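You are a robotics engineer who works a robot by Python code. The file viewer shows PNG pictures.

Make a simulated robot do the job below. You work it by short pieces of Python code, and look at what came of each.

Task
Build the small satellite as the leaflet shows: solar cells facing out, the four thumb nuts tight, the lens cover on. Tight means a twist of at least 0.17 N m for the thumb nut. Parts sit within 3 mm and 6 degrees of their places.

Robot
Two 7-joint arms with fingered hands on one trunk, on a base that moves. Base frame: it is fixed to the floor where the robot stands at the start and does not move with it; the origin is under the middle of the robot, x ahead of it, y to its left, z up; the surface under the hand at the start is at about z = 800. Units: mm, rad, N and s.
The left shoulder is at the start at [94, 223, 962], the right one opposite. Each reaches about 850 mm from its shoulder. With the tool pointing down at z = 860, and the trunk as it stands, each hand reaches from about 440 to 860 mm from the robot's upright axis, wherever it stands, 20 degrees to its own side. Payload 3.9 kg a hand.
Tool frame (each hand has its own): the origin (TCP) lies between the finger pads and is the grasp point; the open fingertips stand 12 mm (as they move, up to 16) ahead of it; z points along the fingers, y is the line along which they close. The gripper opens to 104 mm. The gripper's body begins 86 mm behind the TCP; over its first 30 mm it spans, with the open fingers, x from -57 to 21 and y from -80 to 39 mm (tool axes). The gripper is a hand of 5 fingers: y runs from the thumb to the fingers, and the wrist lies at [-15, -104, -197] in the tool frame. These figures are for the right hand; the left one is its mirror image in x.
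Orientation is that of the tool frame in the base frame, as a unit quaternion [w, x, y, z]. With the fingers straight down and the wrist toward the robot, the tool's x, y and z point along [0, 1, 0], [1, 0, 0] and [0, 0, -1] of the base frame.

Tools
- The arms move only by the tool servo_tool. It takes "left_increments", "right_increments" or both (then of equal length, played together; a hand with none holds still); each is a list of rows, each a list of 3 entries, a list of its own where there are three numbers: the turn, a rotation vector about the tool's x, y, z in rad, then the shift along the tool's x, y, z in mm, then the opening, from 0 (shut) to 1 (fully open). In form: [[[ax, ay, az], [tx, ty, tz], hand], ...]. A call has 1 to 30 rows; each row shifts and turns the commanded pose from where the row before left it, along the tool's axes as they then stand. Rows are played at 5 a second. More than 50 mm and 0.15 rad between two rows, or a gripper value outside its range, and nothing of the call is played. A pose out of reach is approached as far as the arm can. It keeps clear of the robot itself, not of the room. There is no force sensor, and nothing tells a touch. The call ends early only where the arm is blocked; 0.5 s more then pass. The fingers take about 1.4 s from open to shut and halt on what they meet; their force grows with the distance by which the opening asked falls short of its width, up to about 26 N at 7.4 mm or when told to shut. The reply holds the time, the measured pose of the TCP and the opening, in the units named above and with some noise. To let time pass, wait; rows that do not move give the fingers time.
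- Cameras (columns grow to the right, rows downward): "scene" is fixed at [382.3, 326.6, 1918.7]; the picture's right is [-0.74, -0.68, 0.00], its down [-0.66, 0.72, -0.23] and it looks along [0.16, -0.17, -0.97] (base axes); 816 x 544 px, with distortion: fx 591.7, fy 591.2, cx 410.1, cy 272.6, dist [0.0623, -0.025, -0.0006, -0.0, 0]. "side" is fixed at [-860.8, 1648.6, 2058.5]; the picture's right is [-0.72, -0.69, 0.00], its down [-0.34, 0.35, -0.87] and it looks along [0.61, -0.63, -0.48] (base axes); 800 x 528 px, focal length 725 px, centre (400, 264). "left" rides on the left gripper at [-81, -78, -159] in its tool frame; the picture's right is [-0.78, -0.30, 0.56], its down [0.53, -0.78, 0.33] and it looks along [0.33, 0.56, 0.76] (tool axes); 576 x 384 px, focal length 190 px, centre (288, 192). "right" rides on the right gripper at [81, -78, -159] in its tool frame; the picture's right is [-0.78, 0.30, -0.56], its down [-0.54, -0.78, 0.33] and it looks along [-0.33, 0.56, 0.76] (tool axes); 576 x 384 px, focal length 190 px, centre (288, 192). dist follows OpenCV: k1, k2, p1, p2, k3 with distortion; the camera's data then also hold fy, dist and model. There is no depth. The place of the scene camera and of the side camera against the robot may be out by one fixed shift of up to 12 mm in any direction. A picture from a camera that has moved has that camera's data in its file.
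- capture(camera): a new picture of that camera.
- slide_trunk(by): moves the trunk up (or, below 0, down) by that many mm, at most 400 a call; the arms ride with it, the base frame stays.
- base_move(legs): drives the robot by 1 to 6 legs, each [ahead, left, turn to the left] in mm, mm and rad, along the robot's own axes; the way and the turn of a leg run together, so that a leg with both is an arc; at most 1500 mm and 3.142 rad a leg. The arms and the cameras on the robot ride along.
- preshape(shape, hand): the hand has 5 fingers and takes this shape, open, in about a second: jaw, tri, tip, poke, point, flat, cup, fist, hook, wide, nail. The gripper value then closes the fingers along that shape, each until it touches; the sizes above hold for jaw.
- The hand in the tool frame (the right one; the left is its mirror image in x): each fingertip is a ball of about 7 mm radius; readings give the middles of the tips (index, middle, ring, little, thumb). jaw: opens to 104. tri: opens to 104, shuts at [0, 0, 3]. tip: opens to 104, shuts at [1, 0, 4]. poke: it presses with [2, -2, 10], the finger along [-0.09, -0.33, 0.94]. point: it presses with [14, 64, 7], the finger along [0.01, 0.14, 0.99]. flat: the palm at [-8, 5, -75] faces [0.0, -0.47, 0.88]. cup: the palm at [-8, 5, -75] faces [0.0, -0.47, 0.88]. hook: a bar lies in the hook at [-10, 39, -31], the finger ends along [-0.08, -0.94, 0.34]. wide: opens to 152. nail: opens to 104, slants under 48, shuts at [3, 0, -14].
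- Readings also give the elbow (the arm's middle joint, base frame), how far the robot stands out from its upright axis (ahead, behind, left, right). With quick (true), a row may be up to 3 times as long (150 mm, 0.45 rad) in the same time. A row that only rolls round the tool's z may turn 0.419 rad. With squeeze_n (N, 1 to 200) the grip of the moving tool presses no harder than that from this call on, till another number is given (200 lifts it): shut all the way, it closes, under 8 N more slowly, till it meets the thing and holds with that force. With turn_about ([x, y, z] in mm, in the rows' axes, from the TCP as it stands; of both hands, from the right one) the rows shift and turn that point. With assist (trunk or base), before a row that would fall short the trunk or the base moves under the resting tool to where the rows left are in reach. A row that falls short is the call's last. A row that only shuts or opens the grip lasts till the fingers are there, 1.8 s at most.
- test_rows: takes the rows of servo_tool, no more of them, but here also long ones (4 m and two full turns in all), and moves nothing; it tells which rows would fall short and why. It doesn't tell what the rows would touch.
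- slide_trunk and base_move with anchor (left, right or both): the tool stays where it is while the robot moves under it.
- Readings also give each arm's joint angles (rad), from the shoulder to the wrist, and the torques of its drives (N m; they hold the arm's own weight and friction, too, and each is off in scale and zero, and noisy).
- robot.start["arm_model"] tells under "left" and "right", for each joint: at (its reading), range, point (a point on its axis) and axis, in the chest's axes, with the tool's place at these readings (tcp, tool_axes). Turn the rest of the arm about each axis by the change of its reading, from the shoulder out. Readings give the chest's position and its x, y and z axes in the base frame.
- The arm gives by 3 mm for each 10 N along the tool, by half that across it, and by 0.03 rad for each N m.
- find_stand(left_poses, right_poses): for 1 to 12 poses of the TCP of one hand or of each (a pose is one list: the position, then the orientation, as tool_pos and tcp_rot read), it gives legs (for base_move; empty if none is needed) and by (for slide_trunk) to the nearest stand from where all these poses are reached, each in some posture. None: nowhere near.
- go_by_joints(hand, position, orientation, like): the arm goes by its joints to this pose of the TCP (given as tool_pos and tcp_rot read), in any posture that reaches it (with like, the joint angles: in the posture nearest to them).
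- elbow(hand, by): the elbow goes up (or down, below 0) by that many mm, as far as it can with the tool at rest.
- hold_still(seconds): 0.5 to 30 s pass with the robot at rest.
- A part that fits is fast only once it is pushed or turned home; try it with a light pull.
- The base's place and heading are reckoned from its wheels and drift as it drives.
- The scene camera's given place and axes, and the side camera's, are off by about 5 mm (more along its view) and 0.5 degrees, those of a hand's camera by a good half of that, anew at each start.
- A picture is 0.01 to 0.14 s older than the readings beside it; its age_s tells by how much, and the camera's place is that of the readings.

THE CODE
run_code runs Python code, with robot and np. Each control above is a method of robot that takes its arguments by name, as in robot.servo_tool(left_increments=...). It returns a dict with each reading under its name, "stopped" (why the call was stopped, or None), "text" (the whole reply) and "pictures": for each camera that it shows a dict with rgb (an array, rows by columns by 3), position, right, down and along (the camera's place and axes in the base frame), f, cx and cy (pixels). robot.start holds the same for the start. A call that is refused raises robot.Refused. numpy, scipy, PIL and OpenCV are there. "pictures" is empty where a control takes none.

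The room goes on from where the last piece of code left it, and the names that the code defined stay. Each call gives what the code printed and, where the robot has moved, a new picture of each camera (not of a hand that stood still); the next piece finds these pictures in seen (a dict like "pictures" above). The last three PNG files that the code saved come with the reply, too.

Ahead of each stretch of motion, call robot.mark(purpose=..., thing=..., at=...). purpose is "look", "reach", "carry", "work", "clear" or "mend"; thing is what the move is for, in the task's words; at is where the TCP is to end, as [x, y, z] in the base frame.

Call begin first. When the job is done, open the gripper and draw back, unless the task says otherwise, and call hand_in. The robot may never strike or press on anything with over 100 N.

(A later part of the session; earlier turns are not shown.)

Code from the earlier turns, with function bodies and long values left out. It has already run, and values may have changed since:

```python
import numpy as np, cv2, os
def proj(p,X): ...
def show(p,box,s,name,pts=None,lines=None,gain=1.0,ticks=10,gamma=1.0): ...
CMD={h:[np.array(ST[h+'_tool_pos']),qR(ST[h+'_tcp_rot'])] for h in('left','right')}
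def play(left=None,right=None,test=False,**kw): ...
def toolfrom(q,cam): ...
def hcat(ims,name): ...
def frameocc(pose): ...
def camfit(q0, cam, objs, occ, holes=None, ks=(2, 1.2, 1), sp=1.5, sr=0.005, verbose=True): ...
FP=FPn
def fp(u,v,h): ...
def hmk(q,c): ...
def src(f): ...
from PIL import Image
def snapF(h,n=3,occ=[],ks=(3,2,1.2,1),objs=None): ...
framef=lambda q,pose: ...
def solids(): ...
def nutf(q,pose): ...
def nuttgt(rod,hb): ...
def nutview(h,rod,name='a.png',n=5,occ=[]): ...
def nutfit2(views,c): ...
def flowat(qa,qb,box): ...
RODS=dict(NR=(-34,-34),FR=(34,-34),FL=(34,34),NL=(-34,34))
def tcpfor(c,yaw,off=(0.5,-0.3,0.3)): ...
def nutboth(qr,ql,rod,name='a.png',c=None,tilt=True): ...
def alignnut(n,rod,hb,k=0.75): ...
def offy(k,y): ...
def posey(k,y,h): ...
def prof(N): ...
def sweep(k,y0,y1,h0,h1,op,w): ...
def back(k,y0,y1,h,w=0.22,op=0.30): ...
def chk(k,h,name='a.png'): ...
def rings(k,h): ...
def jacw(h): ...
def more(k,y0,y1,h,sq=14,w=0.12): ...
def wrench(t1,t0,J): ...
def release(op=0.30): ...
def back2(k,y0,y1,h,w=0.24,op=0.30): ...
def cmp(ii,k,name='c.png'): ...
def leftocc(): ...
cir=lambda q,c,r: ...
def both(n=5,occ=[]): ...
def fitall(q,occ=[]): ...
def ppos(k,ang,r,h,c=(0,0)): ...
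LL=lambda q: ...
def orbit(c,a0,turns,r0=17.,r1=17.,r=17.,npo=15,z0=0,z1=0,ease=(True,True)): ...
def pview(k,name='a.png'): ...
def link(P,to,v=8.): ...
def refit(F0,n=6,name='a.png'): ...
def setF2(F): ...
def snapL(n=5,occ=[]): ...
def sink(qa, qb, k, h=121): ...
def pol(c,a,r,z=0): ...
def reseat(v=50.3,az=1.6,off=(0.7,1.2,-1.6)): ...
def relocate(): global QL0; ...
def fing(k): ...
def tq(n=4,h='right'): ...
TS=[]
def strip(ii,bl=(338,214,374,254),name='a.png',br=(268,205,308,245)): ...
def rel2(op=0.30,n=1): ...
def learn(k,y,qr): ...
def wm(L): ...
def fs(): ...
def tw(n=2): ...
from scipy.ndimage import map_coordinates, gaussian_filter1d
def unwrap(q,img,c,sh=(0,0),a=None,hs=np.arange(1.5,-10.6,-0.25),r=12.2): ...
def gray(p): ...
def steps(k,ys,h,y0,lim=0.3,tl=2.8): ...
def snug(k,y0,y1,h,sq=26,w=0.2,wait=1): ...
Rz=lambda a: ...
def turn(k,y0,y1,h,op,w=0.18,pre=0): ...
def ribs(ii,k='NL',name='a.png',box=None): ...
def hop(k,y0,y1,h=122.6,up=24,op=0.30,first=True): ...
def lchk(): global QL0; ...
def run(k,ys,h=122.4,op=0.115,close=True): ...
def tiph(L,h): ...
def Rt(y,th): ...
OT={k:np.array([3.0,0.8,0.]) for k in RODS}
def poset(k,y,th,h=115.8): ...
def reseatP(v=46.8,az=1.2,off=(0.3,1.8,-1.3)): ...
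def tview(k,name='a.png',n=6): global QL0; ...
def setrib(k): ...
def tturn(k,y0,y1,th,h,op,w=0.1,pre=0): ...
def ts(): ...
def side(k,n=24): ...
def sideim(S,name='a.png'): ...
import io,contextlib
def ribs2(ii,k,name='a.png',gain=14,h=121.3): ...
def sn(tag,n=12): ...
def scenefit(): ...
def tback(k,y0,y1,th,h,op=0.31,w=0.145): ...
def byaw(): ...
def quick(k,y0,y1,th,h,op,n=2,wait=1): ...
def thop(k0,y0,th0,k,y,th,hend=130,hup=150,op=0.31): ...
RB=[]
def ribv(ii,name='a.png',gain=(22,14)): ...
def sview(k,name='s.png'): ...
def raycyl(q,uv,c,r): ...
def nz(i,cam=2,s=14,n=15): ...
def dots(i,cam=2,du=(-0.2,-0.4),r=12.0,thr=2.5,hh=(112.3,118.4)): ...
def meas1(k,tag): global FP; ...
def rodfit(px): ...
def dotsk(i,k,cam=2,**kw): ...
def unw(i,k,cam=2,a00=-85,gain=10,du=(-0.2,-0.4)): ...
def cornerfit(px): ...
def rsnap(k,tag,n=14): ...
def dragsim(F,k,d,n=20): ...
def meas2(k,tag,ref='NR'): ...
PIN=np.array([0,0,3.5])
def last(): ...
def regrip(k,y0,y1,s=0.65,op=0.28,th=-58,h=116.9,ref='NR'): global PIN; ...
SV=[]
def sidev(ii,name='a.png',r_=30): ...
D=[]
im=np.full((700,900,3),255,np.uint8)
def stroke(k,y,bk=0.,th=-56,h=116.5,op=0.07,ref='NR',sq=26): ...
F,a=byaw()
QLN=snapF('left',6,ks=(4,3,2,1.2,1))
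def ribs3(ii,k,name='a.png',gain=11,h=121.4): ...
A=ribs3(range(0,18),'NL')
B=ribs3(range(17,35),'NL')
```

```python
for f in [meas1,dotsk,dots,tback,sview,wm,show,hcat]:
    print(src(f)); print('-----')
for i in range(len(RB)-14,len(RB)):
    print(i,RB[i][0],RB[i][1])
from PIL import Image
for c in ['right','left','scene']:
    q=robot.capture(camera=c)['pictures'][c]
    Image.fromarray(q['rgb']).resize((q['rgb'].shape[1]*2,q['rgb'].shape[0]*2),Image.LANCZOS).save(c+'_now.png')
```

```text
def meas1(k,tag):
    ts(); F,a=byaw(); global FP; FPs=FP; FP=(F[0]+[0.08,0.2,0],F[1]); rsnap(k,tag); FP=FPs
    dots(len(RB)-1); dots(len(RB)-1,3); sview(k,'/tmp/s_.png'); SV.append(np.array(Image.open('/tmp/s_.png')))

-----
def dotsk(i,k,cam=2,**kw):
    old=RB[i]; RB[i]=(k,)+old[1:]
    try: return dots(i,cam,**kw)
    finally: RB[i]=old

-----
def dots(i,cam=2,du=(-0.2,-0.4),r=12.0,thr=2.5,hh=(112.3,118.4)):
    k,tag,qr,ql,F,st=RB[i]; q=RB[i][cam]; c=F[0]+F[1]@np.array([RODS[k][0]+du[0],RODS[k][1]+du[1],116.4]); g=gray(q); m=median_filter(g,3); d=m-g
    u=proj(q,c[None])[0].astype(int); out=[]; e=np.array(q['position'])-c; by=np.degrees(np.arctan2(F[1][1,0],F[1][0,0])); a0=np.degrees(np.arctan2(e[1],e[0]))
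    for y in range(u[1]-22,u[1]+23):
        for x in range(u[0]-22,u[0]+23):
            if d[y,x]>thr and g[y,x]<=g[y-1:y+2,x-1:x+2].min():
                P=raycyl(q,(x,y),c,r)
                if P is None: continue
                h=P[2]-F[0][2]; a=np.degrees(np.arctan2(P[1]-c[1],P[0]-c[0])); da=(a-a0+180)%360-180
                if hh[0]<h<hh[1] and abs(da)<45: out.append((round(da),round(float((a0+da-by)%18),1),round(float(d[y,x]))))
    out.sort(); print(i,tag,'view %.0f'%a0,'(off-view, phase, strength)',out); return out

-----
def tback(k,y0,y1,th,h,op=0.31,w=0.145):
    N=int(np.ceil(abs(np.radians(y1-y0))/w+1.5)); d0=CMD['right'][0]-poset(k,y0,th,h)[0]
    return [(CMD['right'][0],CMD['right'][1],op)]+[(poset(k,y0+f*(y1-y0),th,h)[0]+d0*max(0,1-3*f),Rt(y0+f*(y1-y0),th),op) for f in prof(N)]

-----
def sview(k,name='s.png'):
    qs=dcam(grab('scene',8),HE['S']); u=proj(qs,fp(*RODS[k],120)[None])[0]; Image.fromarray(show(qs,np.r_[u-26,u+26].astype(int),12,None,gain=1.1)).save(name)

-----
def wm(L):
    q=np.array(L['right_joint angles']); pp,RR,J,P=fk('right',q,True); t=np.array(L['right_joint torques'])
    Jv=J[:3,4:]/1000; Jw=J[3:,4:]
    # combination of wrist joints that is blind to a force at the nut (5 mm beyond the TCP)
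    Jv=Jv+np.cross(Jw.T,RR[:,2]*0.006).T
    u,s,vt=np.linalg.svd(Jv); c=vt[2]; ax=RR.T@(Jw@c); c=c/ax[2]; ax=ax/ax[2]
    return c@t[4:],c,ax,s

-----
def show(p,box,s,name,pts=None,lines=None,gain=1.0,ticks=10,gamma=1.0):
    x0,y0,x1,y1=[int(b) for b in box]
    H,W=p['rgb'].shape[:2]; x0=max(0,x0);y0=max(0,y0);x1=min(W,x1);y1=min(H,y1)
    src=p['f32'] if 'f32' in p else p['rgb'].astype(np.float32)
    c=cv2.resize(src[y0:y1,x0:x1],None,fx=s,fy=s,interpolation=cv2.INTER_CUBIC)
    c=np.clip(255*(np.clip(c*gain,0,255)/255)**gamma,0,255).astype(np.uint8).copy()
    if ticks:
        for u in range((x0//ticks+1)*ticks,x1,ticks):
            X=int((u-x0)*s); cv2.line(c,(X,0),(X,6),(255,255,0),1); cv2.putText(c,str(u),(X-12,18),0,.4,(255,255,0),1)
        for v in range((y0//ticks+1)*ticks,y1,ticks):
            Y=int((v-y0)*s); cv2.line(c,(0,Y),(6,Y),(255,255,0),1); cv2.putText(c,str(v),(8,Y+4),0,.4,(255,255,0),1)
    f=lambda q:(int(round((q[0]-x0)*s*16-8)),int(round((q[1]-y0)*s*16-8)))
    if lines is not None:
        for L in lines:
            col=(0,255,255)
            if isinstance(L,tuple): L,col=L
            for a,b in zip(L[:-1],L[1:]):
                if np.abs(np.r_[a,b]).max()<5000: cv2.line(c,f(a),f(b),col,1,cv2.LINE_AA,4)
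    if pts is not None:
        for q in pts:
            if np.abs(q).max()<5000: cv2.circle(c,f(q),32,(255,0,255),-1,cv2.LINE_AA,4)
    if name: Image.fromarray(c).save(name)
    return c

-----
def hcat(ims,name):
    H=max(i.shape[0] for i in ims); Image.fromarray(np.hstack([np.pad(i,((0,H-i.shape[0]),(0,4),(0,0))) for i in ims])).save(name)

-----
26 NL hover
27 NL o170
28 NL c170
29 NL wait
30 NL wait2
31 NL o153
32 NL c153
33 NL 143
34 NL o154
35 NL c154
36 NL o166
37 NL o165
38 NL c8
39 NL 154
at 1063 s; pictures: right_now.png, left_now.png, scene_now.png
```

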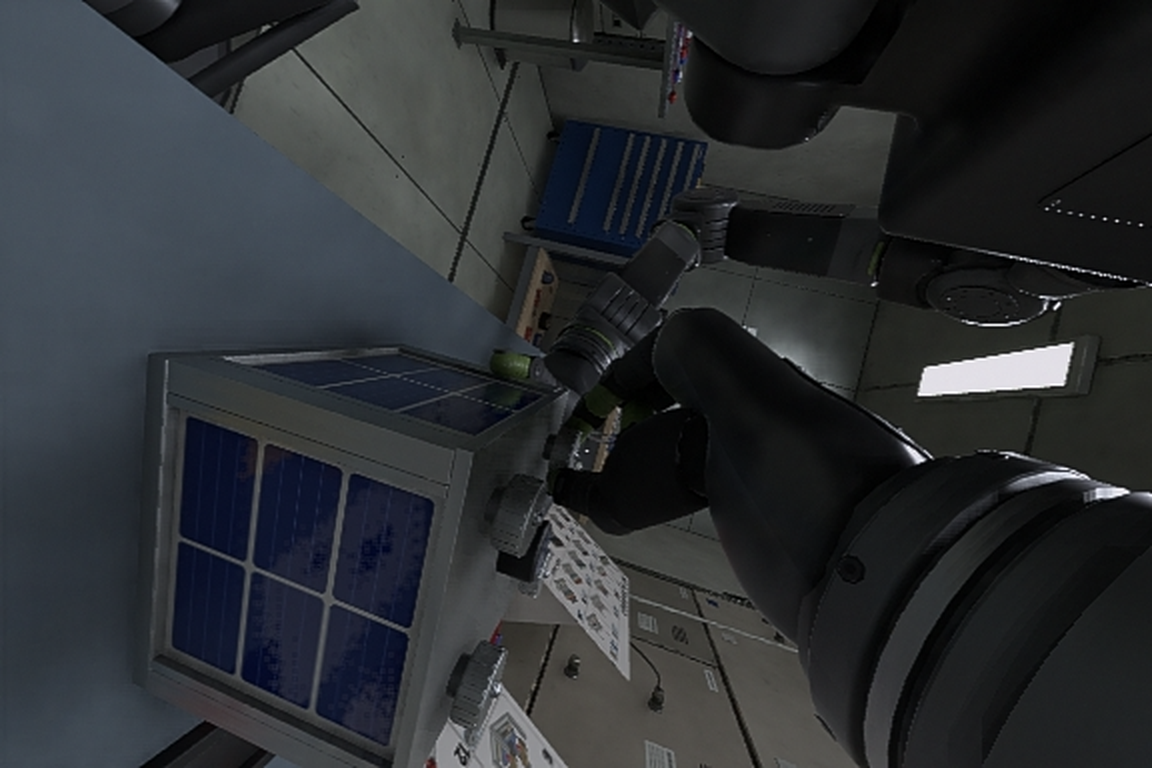

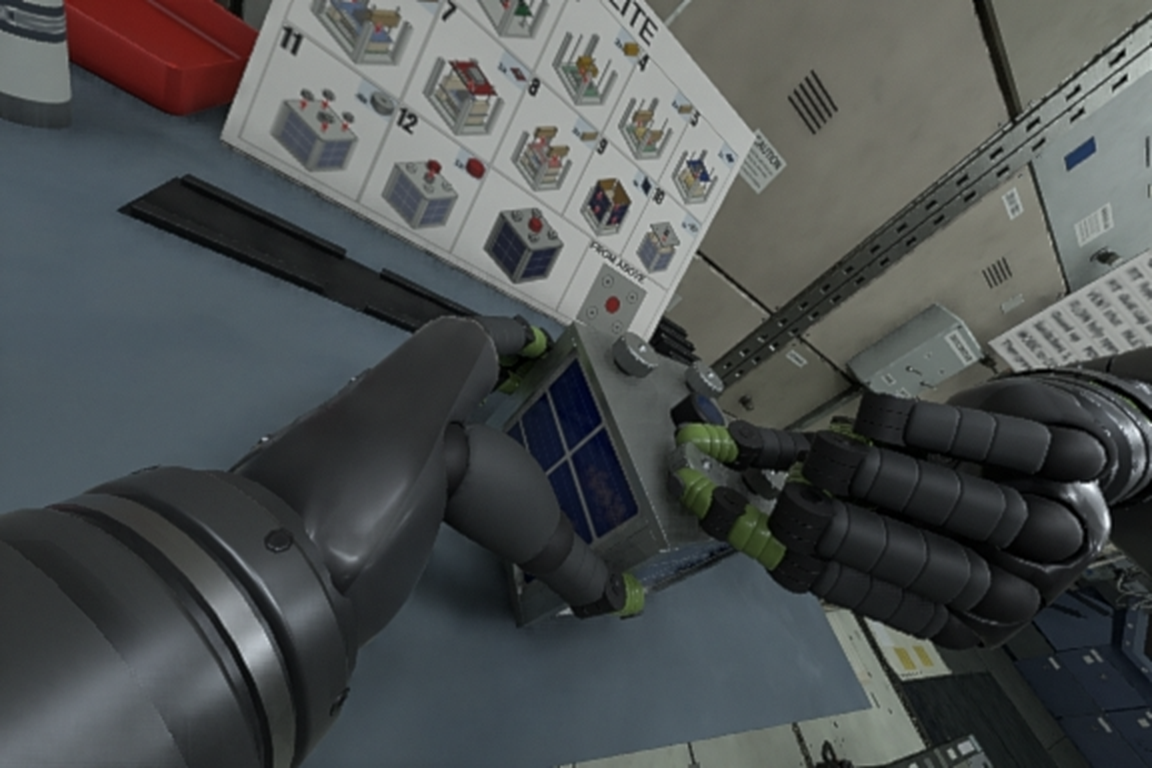

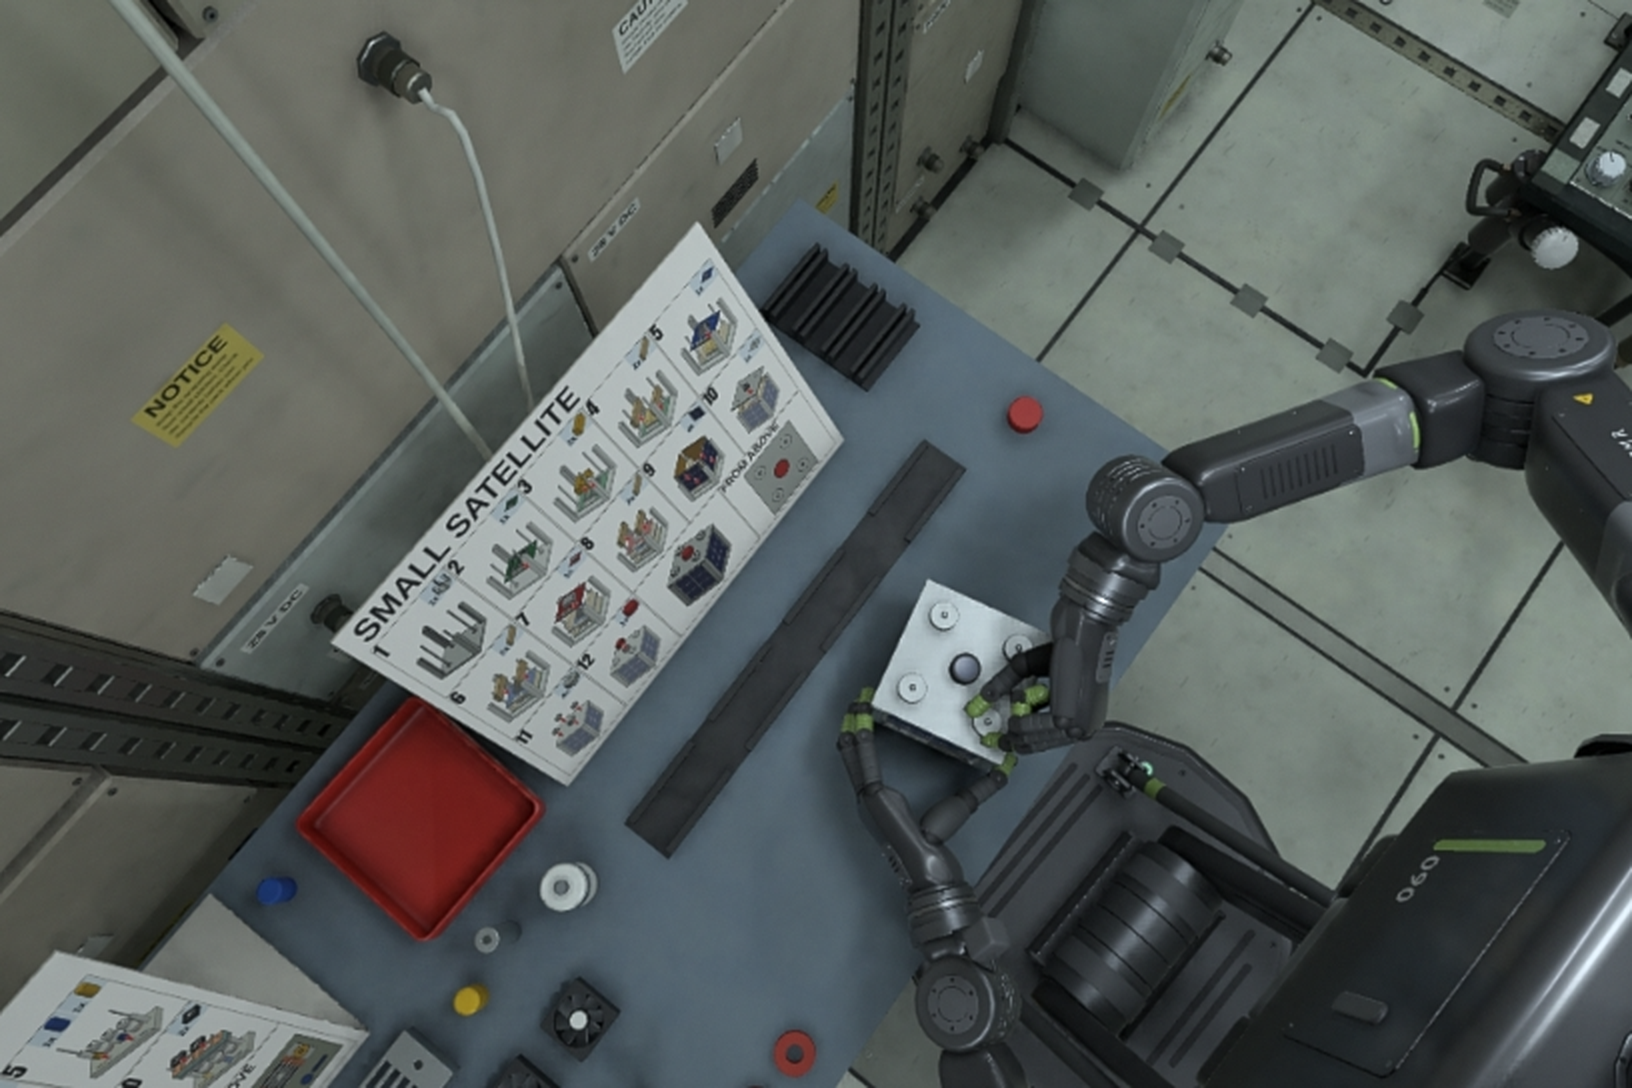

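```python
def sOf(i):
    k,tag,qr,ql,F,st=RB[i]; p,R=toolfrom(qr,'R'); c=F[0]+F[1]@[RODS[k][0]-0.6,RODS[k][1]-0.4,116.3]; f=R[:,2]*[1,1,0]; f/=np.linalg.norm(f); 
    d=c-p-R@[0.5,0,3.1]
    return d@f, d@R[:,1], d[2], np.degrees(np.arctan2(R[1,1],R[0,1])), np.degrees(np.arctan2(F[1][1,0],F[1][0,0]))
for i in range(26,len(RB)):
    st=RB[i][5]
    print(i,RB[i][1],np.round(sOf(i),1), {k:(np.round(v,1) if not isinstance(v,(str,dict,type(None))) else '') for k,v in st.items() if k in('right_opening','right_gripper','right_grip')} if isinstance(st,dict) else type(st))
print(RB[-1][5].keys() if isinstance(RB[-1][5],dict) else RB[-1][5])
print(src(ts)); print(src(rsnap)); print(PIN, OT)
```

```text
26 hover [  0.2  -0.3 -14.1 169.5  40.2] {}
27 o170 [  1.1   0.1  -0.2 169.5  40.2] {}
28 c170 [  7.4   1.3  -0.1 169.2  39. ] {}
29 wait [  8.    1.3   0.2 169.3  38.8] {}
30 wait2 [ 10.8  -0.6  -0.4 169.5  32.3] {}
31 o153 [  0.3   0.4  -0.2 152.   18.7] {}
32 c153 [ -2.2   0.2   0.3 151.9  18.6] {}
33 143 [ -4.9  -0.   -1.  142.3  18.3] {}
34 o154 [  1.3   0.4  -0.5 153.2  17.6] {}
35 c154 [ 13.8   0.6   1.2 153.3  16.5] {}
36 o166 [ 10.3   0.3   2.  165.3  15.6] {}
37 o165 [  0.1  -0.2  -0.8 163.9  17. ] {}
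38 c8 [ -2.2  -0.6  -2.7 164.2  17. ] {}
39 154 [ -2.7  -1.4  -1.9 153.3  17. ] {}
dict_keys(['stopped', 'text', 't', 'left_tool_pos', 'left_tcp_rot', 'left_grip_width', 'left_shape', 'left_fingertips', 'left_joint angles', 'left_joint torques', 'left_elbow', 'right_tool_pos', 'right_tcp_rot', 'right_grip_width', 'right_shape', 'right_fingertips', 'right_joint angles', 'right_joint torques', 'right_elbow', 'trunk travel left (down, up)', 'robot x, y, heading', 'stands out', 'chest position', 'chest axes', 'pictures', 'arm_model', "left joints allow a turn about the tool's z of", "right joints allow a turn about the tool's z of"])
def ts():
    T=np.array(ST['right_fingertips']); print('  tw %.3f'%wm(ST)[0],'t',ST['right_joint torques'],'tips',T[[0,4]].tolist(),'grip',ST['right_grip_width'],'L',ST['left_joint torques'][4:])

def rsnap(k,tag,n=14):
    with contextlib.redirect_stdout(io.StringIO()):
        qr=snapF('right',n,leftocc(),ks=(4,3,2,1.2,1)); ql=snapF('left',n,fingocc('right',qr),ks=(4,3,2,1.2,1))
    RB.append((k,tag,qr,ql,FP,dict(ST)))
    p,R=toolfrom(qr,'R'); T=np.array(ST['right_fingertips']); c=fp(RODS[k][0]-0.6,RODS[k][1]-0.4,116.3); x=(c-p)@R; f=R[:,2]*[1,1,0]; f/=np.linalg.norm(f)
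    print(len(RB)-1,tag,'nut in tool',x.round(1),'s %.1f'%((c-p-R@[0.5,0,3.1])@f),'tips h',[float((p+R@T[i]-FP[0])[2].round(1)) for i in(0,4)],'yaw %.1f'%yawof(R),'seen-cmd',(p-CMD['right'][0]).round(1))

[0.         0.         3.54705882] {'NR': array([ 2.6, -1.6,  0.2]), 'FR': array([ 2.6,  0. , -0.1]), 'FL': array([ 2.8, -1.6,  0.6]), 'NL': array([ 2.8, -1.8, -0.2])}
at 1063 s; pictures: none, as the robot has not moved
```

```python
print(poset('NL',154,-56,116.5)[0]-CMD['right'][0])
robot.mark(purpose='work',thing='thumb nut (near left)',at=[float(x) for x in poset('NL',142,-56,116.0)[0]])
stroke('NL',142,bk=1.2,h=116.0,sq=14)
print(np.round(sOf(len(RB)-1),1))
```

```text
[ 0.0972156  -2.01428958  0.5       ]
t 1064.0 right pos [341.5 167.5 917.6] yaw 141.7 err [ 2.2  0.3 -0.4] rot [ 0. -3. -6.] grip 7.8 q [ 0.6   0.78 -1.2   2.07  1.58 -0.64 -2.06]
  tw 0.122 t [5.71, 6.54, 5.18, 3.73, 0.34, -0.05, 0.11] tips [[1.0, 9.7, 3.9], [-2.3, -15.3, 4.1]] grip 7.8 L [0.14, -0.47, 0.17]
   body [386.8 144.6] 17.11
40 142 nut in tool [ 3.1 -1.2  3. ] s -1.5 tips h [117.5, 120.2] yaw 141.2 seen-cmd [ 3.2 -0.3  2.3]
40 142 view -105 (off-view, phase, strength) [(-2, 2.2, 6), (5, 8.7, 5), (17, 2.4, 8), (34, 1.7, 8)]
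40 142 view 126 (off-view, phase, strength) [(-41, 14.7, 5), (-40, 15.7, 3), (-30, 7.1, 6), (7, 8.7, 5)]
   ref NR [(-35, 7.9), (-17, 8.4), (13, 2.1), (13, 2.2), (19, 8.3), (19, 8.5), (20, 9.0), (31, 1.7), (31, 1.9), (31, 2.3), (31, 2.5)]
[ -1.5  -1.2  -2.1 141.2  17.1]
at 1064 s; pictures: scene, right, side, s_.png
```

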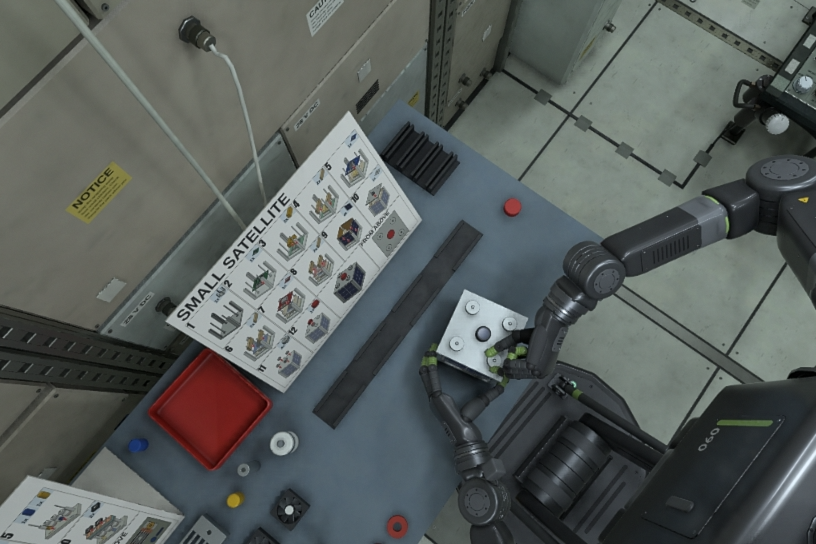

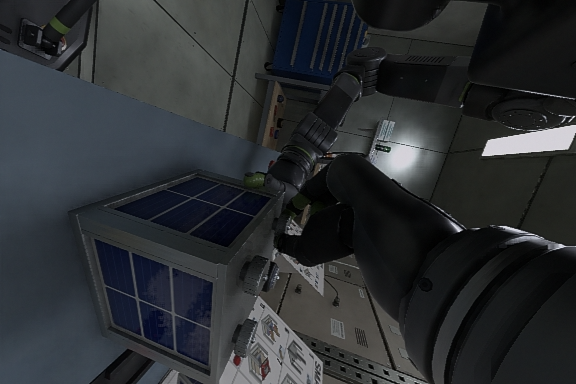

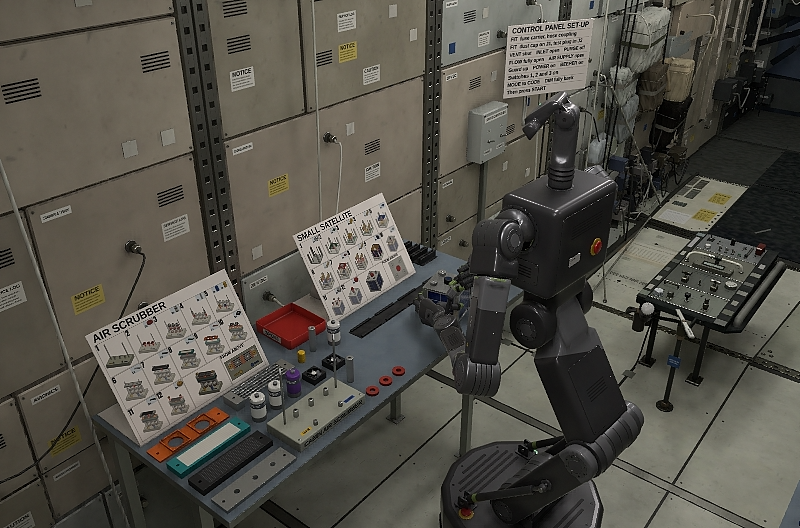

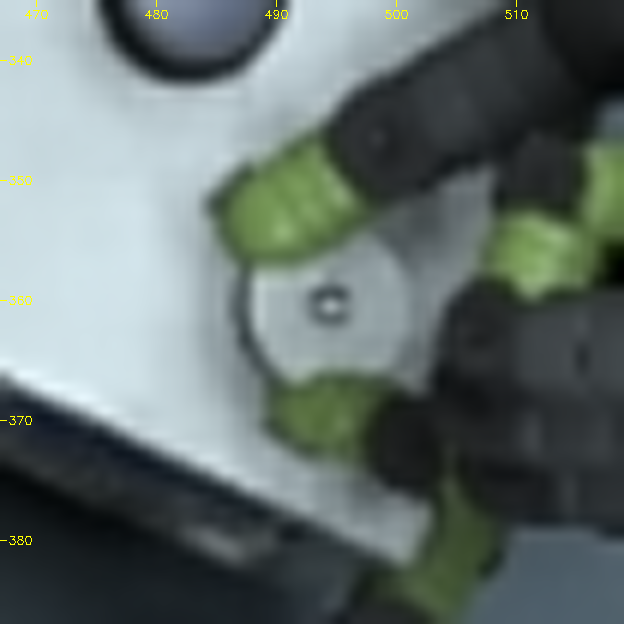

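```python
for i in range(31,len(RB)):
    dots(i); 
ims=[]
for i in range(len(RB)-4,len(RB)):
    k,tag,qr,ql,F,st=RB[i]; c=F[0]+F[1]@np.array([RODS[k][0],RODS[k][1],116.4]); u=proj(qr,c[None])[0]
    ims.append(show(qr,np.r_[u-16,u+16].astype(int),12,None,gain=2.5))
hcat(ims,'a.png')
```

```text
31 o153 view -94 (off-view, phase, strength) [(-41, 7.7, 10), (-22, 9.0, 8), (14, 9.6, 4), (15, 9.8, 3), (25, 2.4, 10), (32, 8.8, 5), (43, 2.0, 11), (43, 2.2, 9)]
32 c153 view -94 (off-view, phase, strength) [(-40, 9.7, 5), (-22, 9.3, 8), (14, 9.3, 3), (26, 3.3, 10), (26, 3.5, 9), (34, 11.7, 3)]
33 143 view -103 (off-view, phase, strength) [(-1, 3.7, 8), (0, 4.0, 6), (29, 14.9, 3), (29, 15.1, 8)]
34 o154 view -93 (off-view, phase, strength) [(-29, 4.4, 10), (-29, 4.6, 3), (7, 4.5, 3), (19, 16.2, 9), (19, 16.3, 9), (37, 16.4, 10), (37, 16.6, 9)]
35 c154 view -94 (off-view, phase, strength) []
36 o166 view -82 (off-view, phase, strength) [(-20, 8.1, 9), (-5, 5.5, 6), (4, 14.7, 7), (7, 17.5, 8), (16, 8.6, 5), (24, 16.7, 8), (34, 8.9, 5)]
37 o165 view -82 (off-view, phase, strength) [(-31, 13.5, 7), (-8, 0.9, 5), (-1, 7.6, 5), (16, 7.0, 4), (23, 13.3, 3), (34, 6.8, 8)]
38 c8 view -82 (off-view, phase, strength) [(-3, 6.1, 4), (-3, 6.5, 3), (5, 14.7, 4), (9, 0.0, 11), (27, 0.0, 5), (31, 4.7, 3), (39, 12.0, 6), (44, 17.6, 8)]
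39 154 view -93 (off-view, phase, strength) [(3, 1.3, 5), (4, 1.7, 4), (22, 1.8, 3), (30, 10.2, 4), (33, 13.4, 10), (41, 2.9, 3)]
40 142 view -105 (off-view, phase, strength) [(-2, 2.2, 6), (5, 8.7, 5), (17, 2.4, 8), (34, 1.7, 8)]
at 1064 s; pictures: a.png
```

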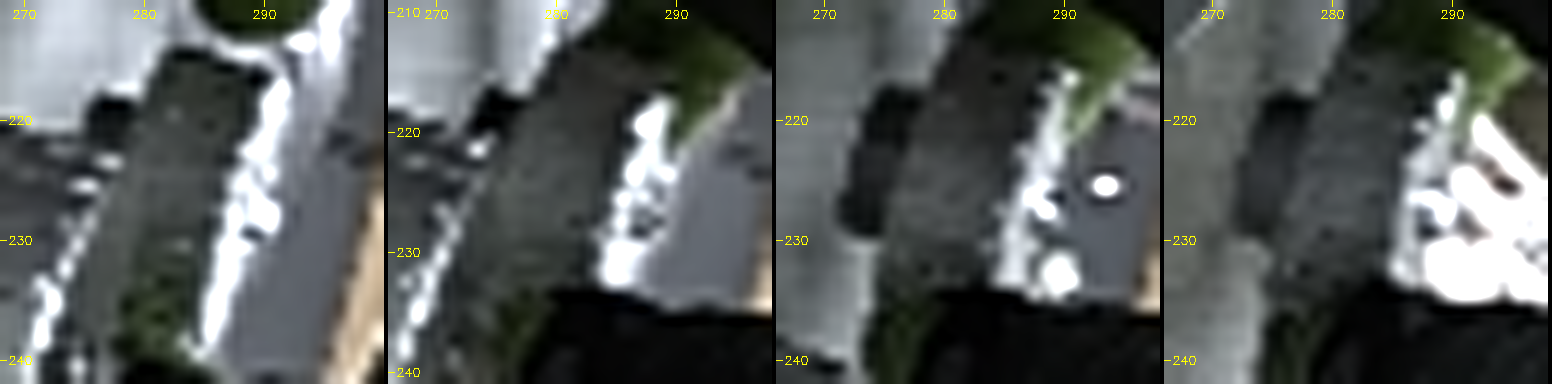

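```python
stroke('NL',130,bk=1.8,h=115.5,sq=18)
print(np.round(sOf(len(RB)-1),1))
```

```text
t 1064.8 right pos [338.3 164.7 917.2] yaw 129.9 err [ 0.1 -2.7 -0.3] rot [ 0. -1. -3.] grip 7.6 q [ 0.5   0.79 -1.18  2.18  1.11 -0.52 -1.61]
  tw 0.104 t [5.71, 2.37, 4.64, 4.07, 0.31, 0.37, 0.06] tips [[1.7, 10.7, 3.7], [-0.7, -17.1, 4.1]] grip 7.6 L [0.03, -0.83, 0.06]
   body [386.8 144.2] 17.04
41 130 nut in tool [-0.2 -1.6  5.2] s 2.1 tips h [115.4, 117.3] yaw 129.4 seen-cmd [ 1.3 -2.5  1.3]
41 130 view -117 (off-view, phase, strength) [(-37, 8.5, 3), (-32, 13.5, 3), (-2, 7.3, 3), (12, 3.7, 3), (19, 10.6, 4)]
41 130 view 126 (off-view, phase, strength) [(-34, 2.9, 4), (-6, 13.2, 4), (31, 13.9, 3), (38, 2.5, 4)]
   ref NR [(-43, 3.1), (-42, 4.0), (-23, 4.9), (8, 17.4), (14, 5.7), (14, 6.0), (25, 17.2), (32, 6.0), (33, 6.4), (42, 16.1), (43, 16.5), (43, 17.0)]
[  2.1  -1.6  -0.5 129.4  17. ]
at 1065 s; pictures: scene, right, side, s_.png
```

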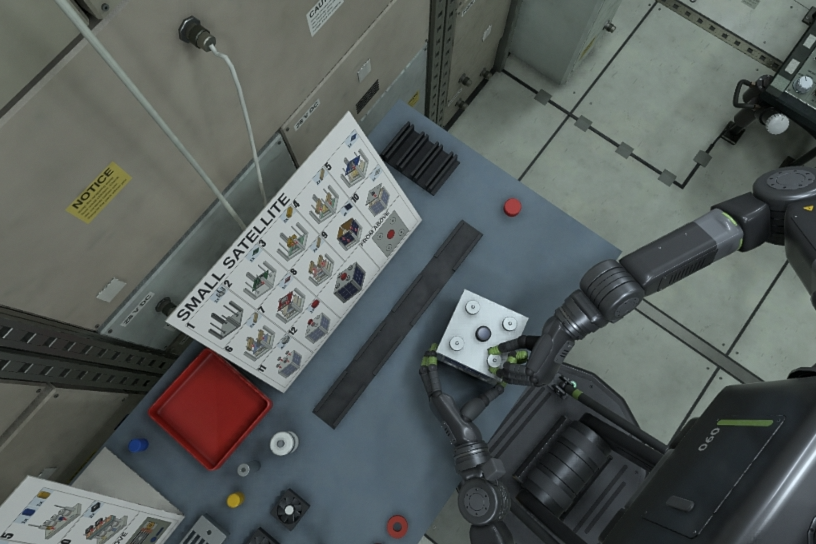

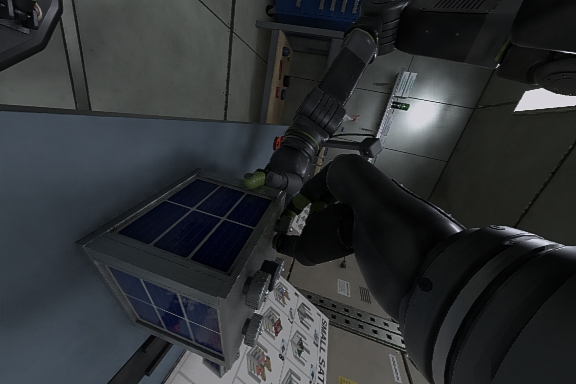

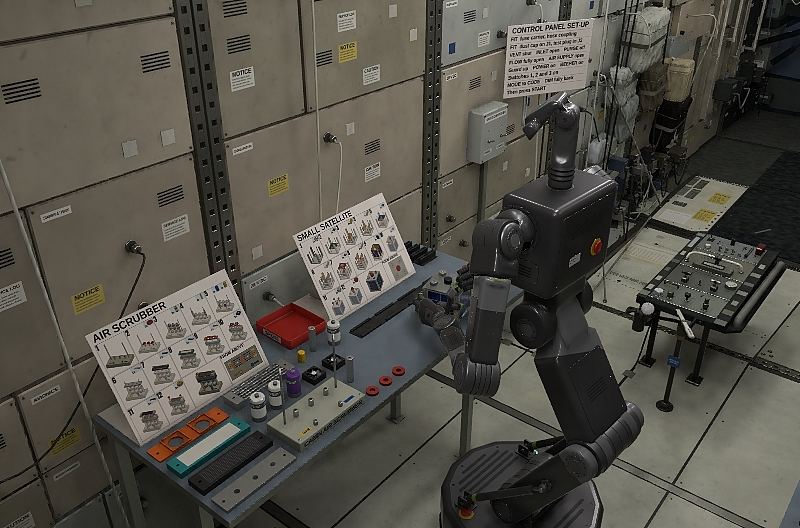

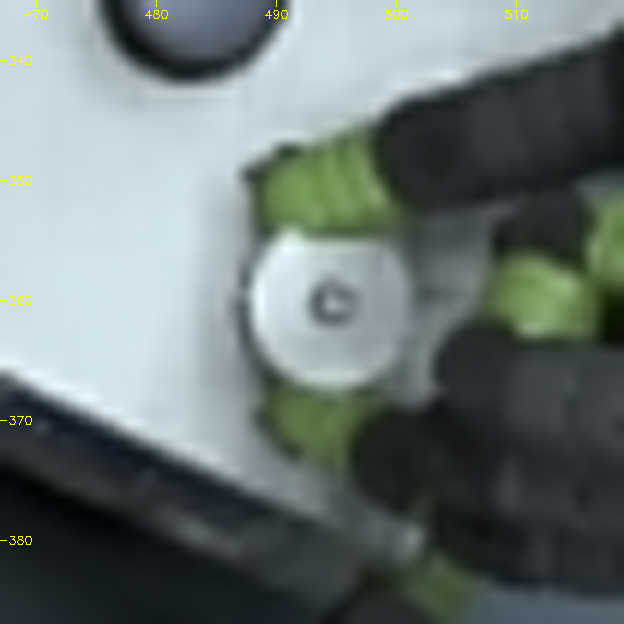

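```python
stroke('NL',118,bk=0.6,h=115.5,sq=20)
print(np.round(sOf(len(RB)-1),1))
```

```text
t 1065.6 right pos [338.8 167.  917.3] yaw 117.8 err [ 0.1 -1.8 -0.2] rot [ 4. -2. -4.] grip 7.4 q [ 0.23  0.69 -1.    2.26  0.66 -0.63 -1.29]
  tw 0.211 t [3.63, 4.3, 4.27, 3.43, -0.4, 0.07, 0.09] tips [[1.3, 12.8, 4.5], [-2.1, -22.5, 5.1]] grip 7.4 L [-0.14, -0.68, -0.15]
   body [387.3 144.8] 16.81
42 118 nut in tool [-1.7 -3.1  8.3] s 5.5 tips h [116.0, 118.2] yaw 117.5 seen-cmd [-2.5 -2.5  1.8]
42 118 view -130 (off-view, phase, strength) [(17, 14.6, 6), (24, 3.2, 5), (35, 14.4, 5)]
42 118 view 126 (off-view, phase, strength) [(-45, 10.5, 6), (-43, 11.6, 4), (-26, 10.7, 6), (19, 1.9, 10), (35, 17.9, 6)]
   ref NR [(-42, 7.8), (24, 1.7), (24, 2.0), (25, 2.6), (31, 8.9), (31, 9.2), (42, 2.1), (43, 2.7)]
[  5.5  -3.1  -1.1 117.5  16.8]
at 1066 s; pictures: scene, right, side, s_.png
```

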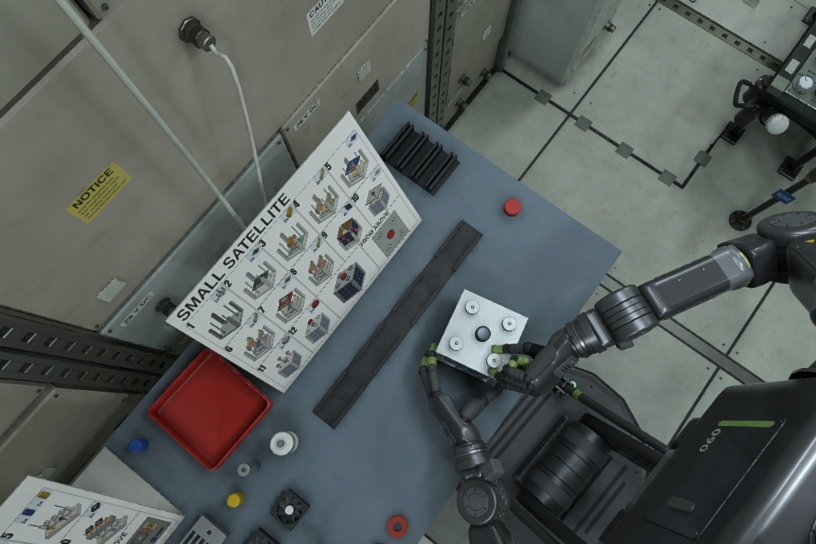

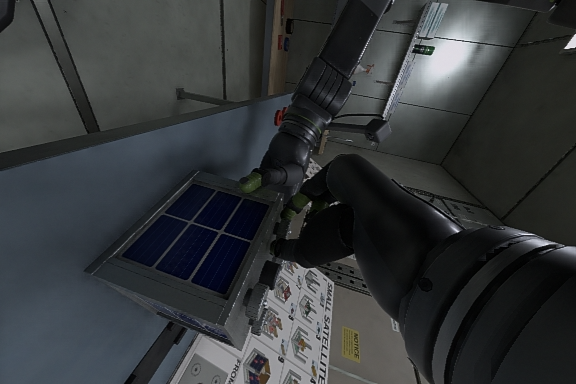

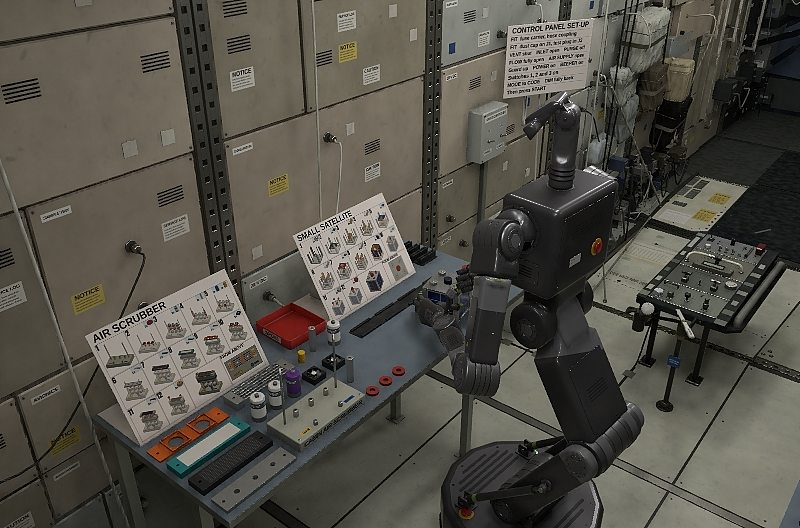

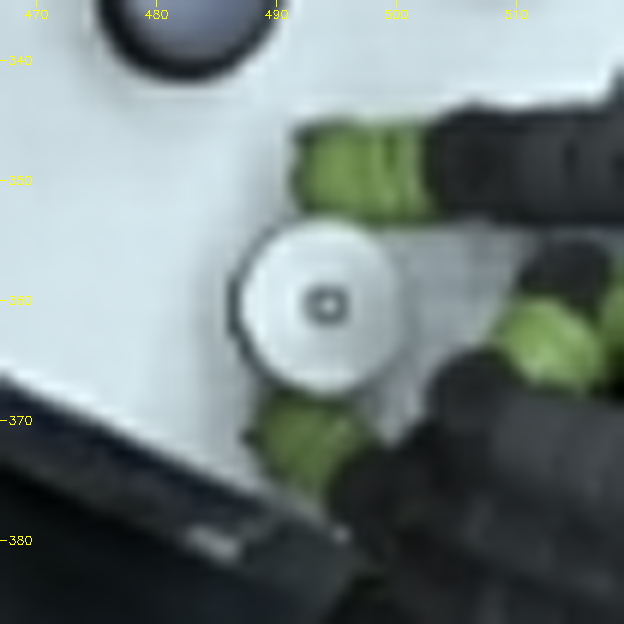

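```python
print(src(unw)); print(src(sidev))
ims=[]
for cam in (2,3):
    row=[]
    for i in range(len(RB)-4,len(RB)):
        k,tag,qr,ql,F,st=RB[i]; q=RB[i][cam]; c=F[0]+F[1]@np.array([RODS[k][0],RODS[k][1],116.4]); u=proj(q,c[None])[0]
        row.append(show(q,np.r_[u-18,u+18].astype(int),10,None,gain=2.0))
    ims.append(np.hstack(row))
Image.fromarray(np.vstack(ims)).save('a.png')
```

```text
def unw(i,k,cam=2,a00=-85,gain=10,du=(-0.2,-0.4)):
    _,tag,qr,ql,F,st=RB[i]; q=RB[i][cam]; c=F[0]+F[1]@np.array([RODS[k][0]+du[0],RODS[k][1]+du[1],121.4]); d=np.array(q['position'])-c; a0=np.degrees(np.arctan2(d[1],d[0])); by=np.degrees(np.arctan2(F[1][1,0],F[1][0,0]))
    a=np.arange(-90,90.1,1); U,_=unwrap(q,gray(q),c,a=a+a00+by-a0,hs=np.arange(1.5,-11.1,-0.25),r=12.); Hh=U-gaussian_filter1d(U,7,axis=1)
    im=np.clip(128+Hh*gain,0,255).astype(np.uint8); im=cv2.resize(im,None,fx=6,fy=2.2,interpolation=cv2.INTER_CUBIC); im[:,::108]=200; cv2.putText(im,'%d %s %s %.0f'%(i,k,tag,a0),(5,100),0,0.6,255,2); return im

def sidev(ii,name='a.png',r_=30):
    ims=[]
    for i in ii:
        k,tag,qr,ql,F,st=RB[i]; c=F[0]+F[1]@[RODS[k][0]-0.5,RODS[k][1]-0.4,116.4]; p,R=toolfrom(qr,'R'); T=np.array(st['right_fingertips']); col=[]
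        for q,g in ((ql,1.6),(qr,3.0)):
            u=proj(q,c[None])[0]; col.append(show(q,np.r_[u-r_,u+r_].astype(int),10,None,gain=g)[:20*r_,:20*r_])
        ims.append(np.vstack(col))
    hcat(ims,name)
at 1066 s; pictures: a.png
```

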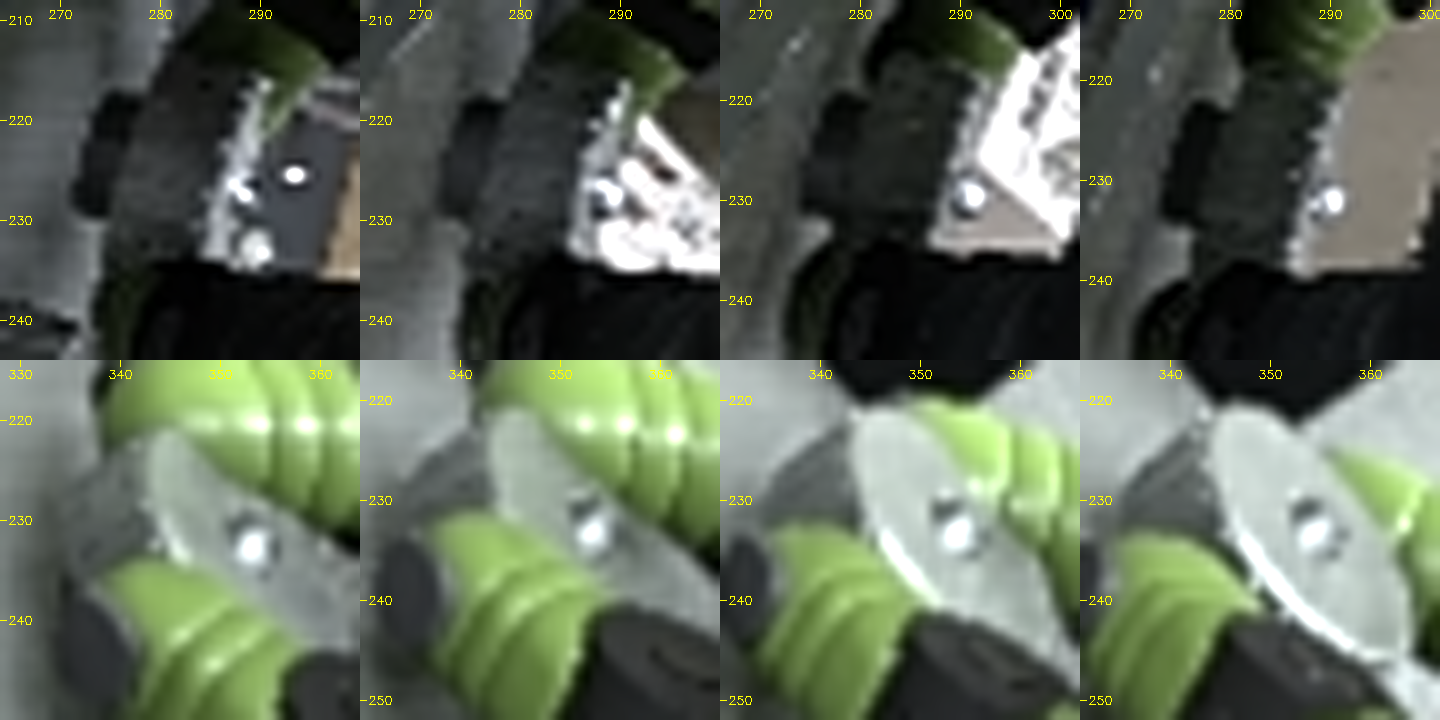

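```python
for i in range(len(RB)):
    k,tag,qr,ql,F,st=RB[i]; T=np.array(st['right_fingertips']); p,R=toolfrom(qr,'R'); c=F[0]+F[1]@[RODS[k][0]-0.6,RODS[k][1]-0.4,116.3]
    W=[p+R@T[j]-c for j in (0,4)]
    if st['right_grip_width']<20:
        print(i,k,tag,'grip %.1f'%st['right_grip_width'],'dist %.1f'%np.linalg.norm(T[0]-T[4]),'s,y,dz,yaw,body',np.round(sOf(i),1),'idx r,h',np.round([np.hypot(*W[0][:2]),W[0][2]],1),'thumb r,h',np.round([np.hypot(*W[1][:2]),W[1][2]],1),'wm %.2f'%wm(st)[0])
```

```text
1 FR closed190 grip 14.7 dist 25.7 s,y,dz,yaw,body [  -0.4    2.1   -0.9 -170.7    2.6] idx r,h [ 9.9 -2. ] thumb r,h [15.5  1.9] wm 0.15
2 FR 158 grip 11.7 dist 25.9 s,y,dz,yaw,body [ -1.7   0.2   0.2 157.7   2.6] idx r,h [11.9 -1.1] thumb r,h [14.3  1. ] wm 0.13
4 FR closed188 grip 15.8 dist 30.6 s,y,dz,yaw,body [  -1.3    1.8   -0.3 -172.5    2.6] idx r,h [12.7 -0.6] thumb r,h [17.9  1.5] wm 0.25
5 FR 171 grip 16.2 dist 32.4 s,y,dz,yaw,body [ -0.3   0.4   0.4 170.9   2.6] idx r,h [13.5 -1.3] thumb r,h [18.8  1.2] wm 0.13
6 FR 162 grip 16.0 dist 31.6 s,y,dz,yaw,body [  0.2   0.3   0.1 161.8   2.6] idx r,h [12.9 -0.1] thumb r,h [18.6  1.6] wm 0.19
7 FR 151 grip 15.6 dist 31.6 s,y,dz,yaw,body [  0.3   0.2  -0.3 150.9   2.6] idx r,h [13.   0.3] thumb r,h [18.5  2.2] wm 0.31
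8 FR 139 grip 15.2 dist 29.1 s,y,dz,yaw,body [ -5.    1.6   0.7 138.8   1.8] idx r,h [13.4 -1.2] thumb r,h [17.2  0.3] wm 0.26
10 FL c168 grip 14.6 dist 37.2 s,y,dz,yaw,body [  0.5   1.4  -1.  166.6   1.2] idx r,h [17.8 -1.2] thumb r,h [19.4  1. ] wm 0.03
11 FL 155 grip 11.6 dist 25.2 s,y,dz,yaw,body [  0.6   1.1  -1.5 154.4   1.2] idx r,h [12.  -0.1] thumb r,h [13.   3.1] wm 0.15
12 FL 143 grip 13.3 dist 26.7 s,y,dz,yaw,body [  4.3   0.   -0.8 142.5   1.1] idx r,h [13.7 -0.7] thumb r,h [13.9  2.3] wm 0.17
15 FL c168 grip 14.8 dist 36.9 s,y,dz,yaw,body [ -0.6   1.6  -0.8 167.1   2.3] idx r,h [18.4 -1.1] thumb r,h [18.5  1.2] wm 0.06
16 FL 155 grip 14.2 dist 22.5 s,y,dz,yaw,body [ -5.7  -0.4  -0.6 154.6   1.7] idx r,h [11.3 -1.6] thumb r,h [13.1  3. ] wm 0.12
17 FL 143 grip 9.9 dist 17.6 s,y,dz,yaw,body [ -6.5  -4.8   2.1 142.5   4.5] idx r,h [15.7 -2.7] thumb r,h [7.  3.3] wm 0.15
19 FL c150 grip 14.1 dist 27.2 s,y,dz,yaw,body [  0.4   1.   -0.3 148.9 -15. ] idx r,h [12.1 -0.4] thumb r,h [15.   1.7] wm 0.24
20 FL d grip 9.6 dist 25.7 s,y,dz,yaw,body [  7.4  -2.1  -1.7 167.1   9.7] idx r,h [15.7  1.4] thumb r,h [14.  2.] wm -0.15
21 FL d grip 9.6 dist 25.7 s,y,dz,yaw,body [ 15.1   0.2   1.  166.7  21.3] idx r,h [19.  -1.2] thumb r,h [20.8 -0.6] wm -0.15
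24 NL c153 grip 16.0 dist 22.4 s,y,dz,yaw,body [ -5.1   1.4   0.9 152.4  23.1] idx r,h [10.2 -0.9] thumb r,h [13.5  0.8] wm 0.22
25 NL 142 grip 11.3 dist 5.6 s,y,dz,yaw,body [  5.7  -7.9  -0.7 141.8  16.6] idx r,h [14.1  1.7] thumb r,h [13.5  7.2] wm 0.18
28 NL c170 grip 14.1 dist 21.6 s,y,dz,yaw,body [  7.4   1.3  -0.1 169.2  39. ] idx r,h [12.9 -2.1] thumb r,h [15.   0.9] wm 0.20
29 NL wait grip 14.1 dist 22.3 s,y,dz,yaw,body [  8.    1.3   0.2 169.3  38.8] idx r,h [13.2 -2.4] thumb r,h [15.9  0.1] wm 0.17
30 NL wait2 grip 8.0 dist 23.7 s,y,dz,yaw,body [ 10.8  -0.6  -0.4 169.5  32.3] idx r,h [14.9 -1. ] thumb r,h [16.2  0.5] wm 0.18
32 NL c153 grip 16.4 dist 30.6 s,y,dz,yaw,body [ -2.2   0.2   0.3 151.9  18.6] idx r,h [14.  -1.2] thumb r,h [16.7  0.5] wm 0.12
33 NL 143 grip 13.8 dist 23.7 s,y,dz,yaw,body [ -4.9  -0.   -1.  142.3  18.3] idx r,h [11.2  0.3] thumb r,h [14.  3.] wm 0.07
35 NL c154 grip 11.0 dist 16.4 s,y,dz,yaw,body [ 13.8   0.6   1.2 153.3  16.5] idx r,h [16.1 -2.6] thumb r,h [18.7 -0.3] wm 0.28
38 NL c8 grip 10.7 dist 24.7 s,y,dz,yaw,body [ -2.2  -0.6  -2.7 164.2  17. ] idx r,h [11.6  1.6] thumb r,h [13.7  4.9] wm 0.18
39 NL 154 grip 11.3 dist 26.7 s,y,dz,yaw,body [ -2.7  -1.4  -1.9 153.3  17. ] idx r,h [11.9  1.4] thumb r,h [15.5  3.5] wm 0.19
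40 NL 142 grip 7.8 dist 25.2 s,y,dz,yaw,body [ -1.5  -1.2  -2.1 141.2  17.1] idx r,h [11.   1.2] thumb r,h [14.6  3.9] wm 0.12
41 NL 130 grip 7.6 dist 27.9 s,y,dz,yaw,body [  2.1  -1.6  -0.5 129.4  17. ] idx r,h [12.5 -0.9] thumb r,h [15.5  1. ] wm 0.10
42 NL 118 grip 7.4 dist 35.5 s,y,dz,yaw,body [  5.5  -3.1  -1.1 117.5  16.8] idx r,h [16.6 -0.3] thumb r,h [19.6  1.9] wm 0.21
at 1066 s; pictures: none, as the robot has not moved
```

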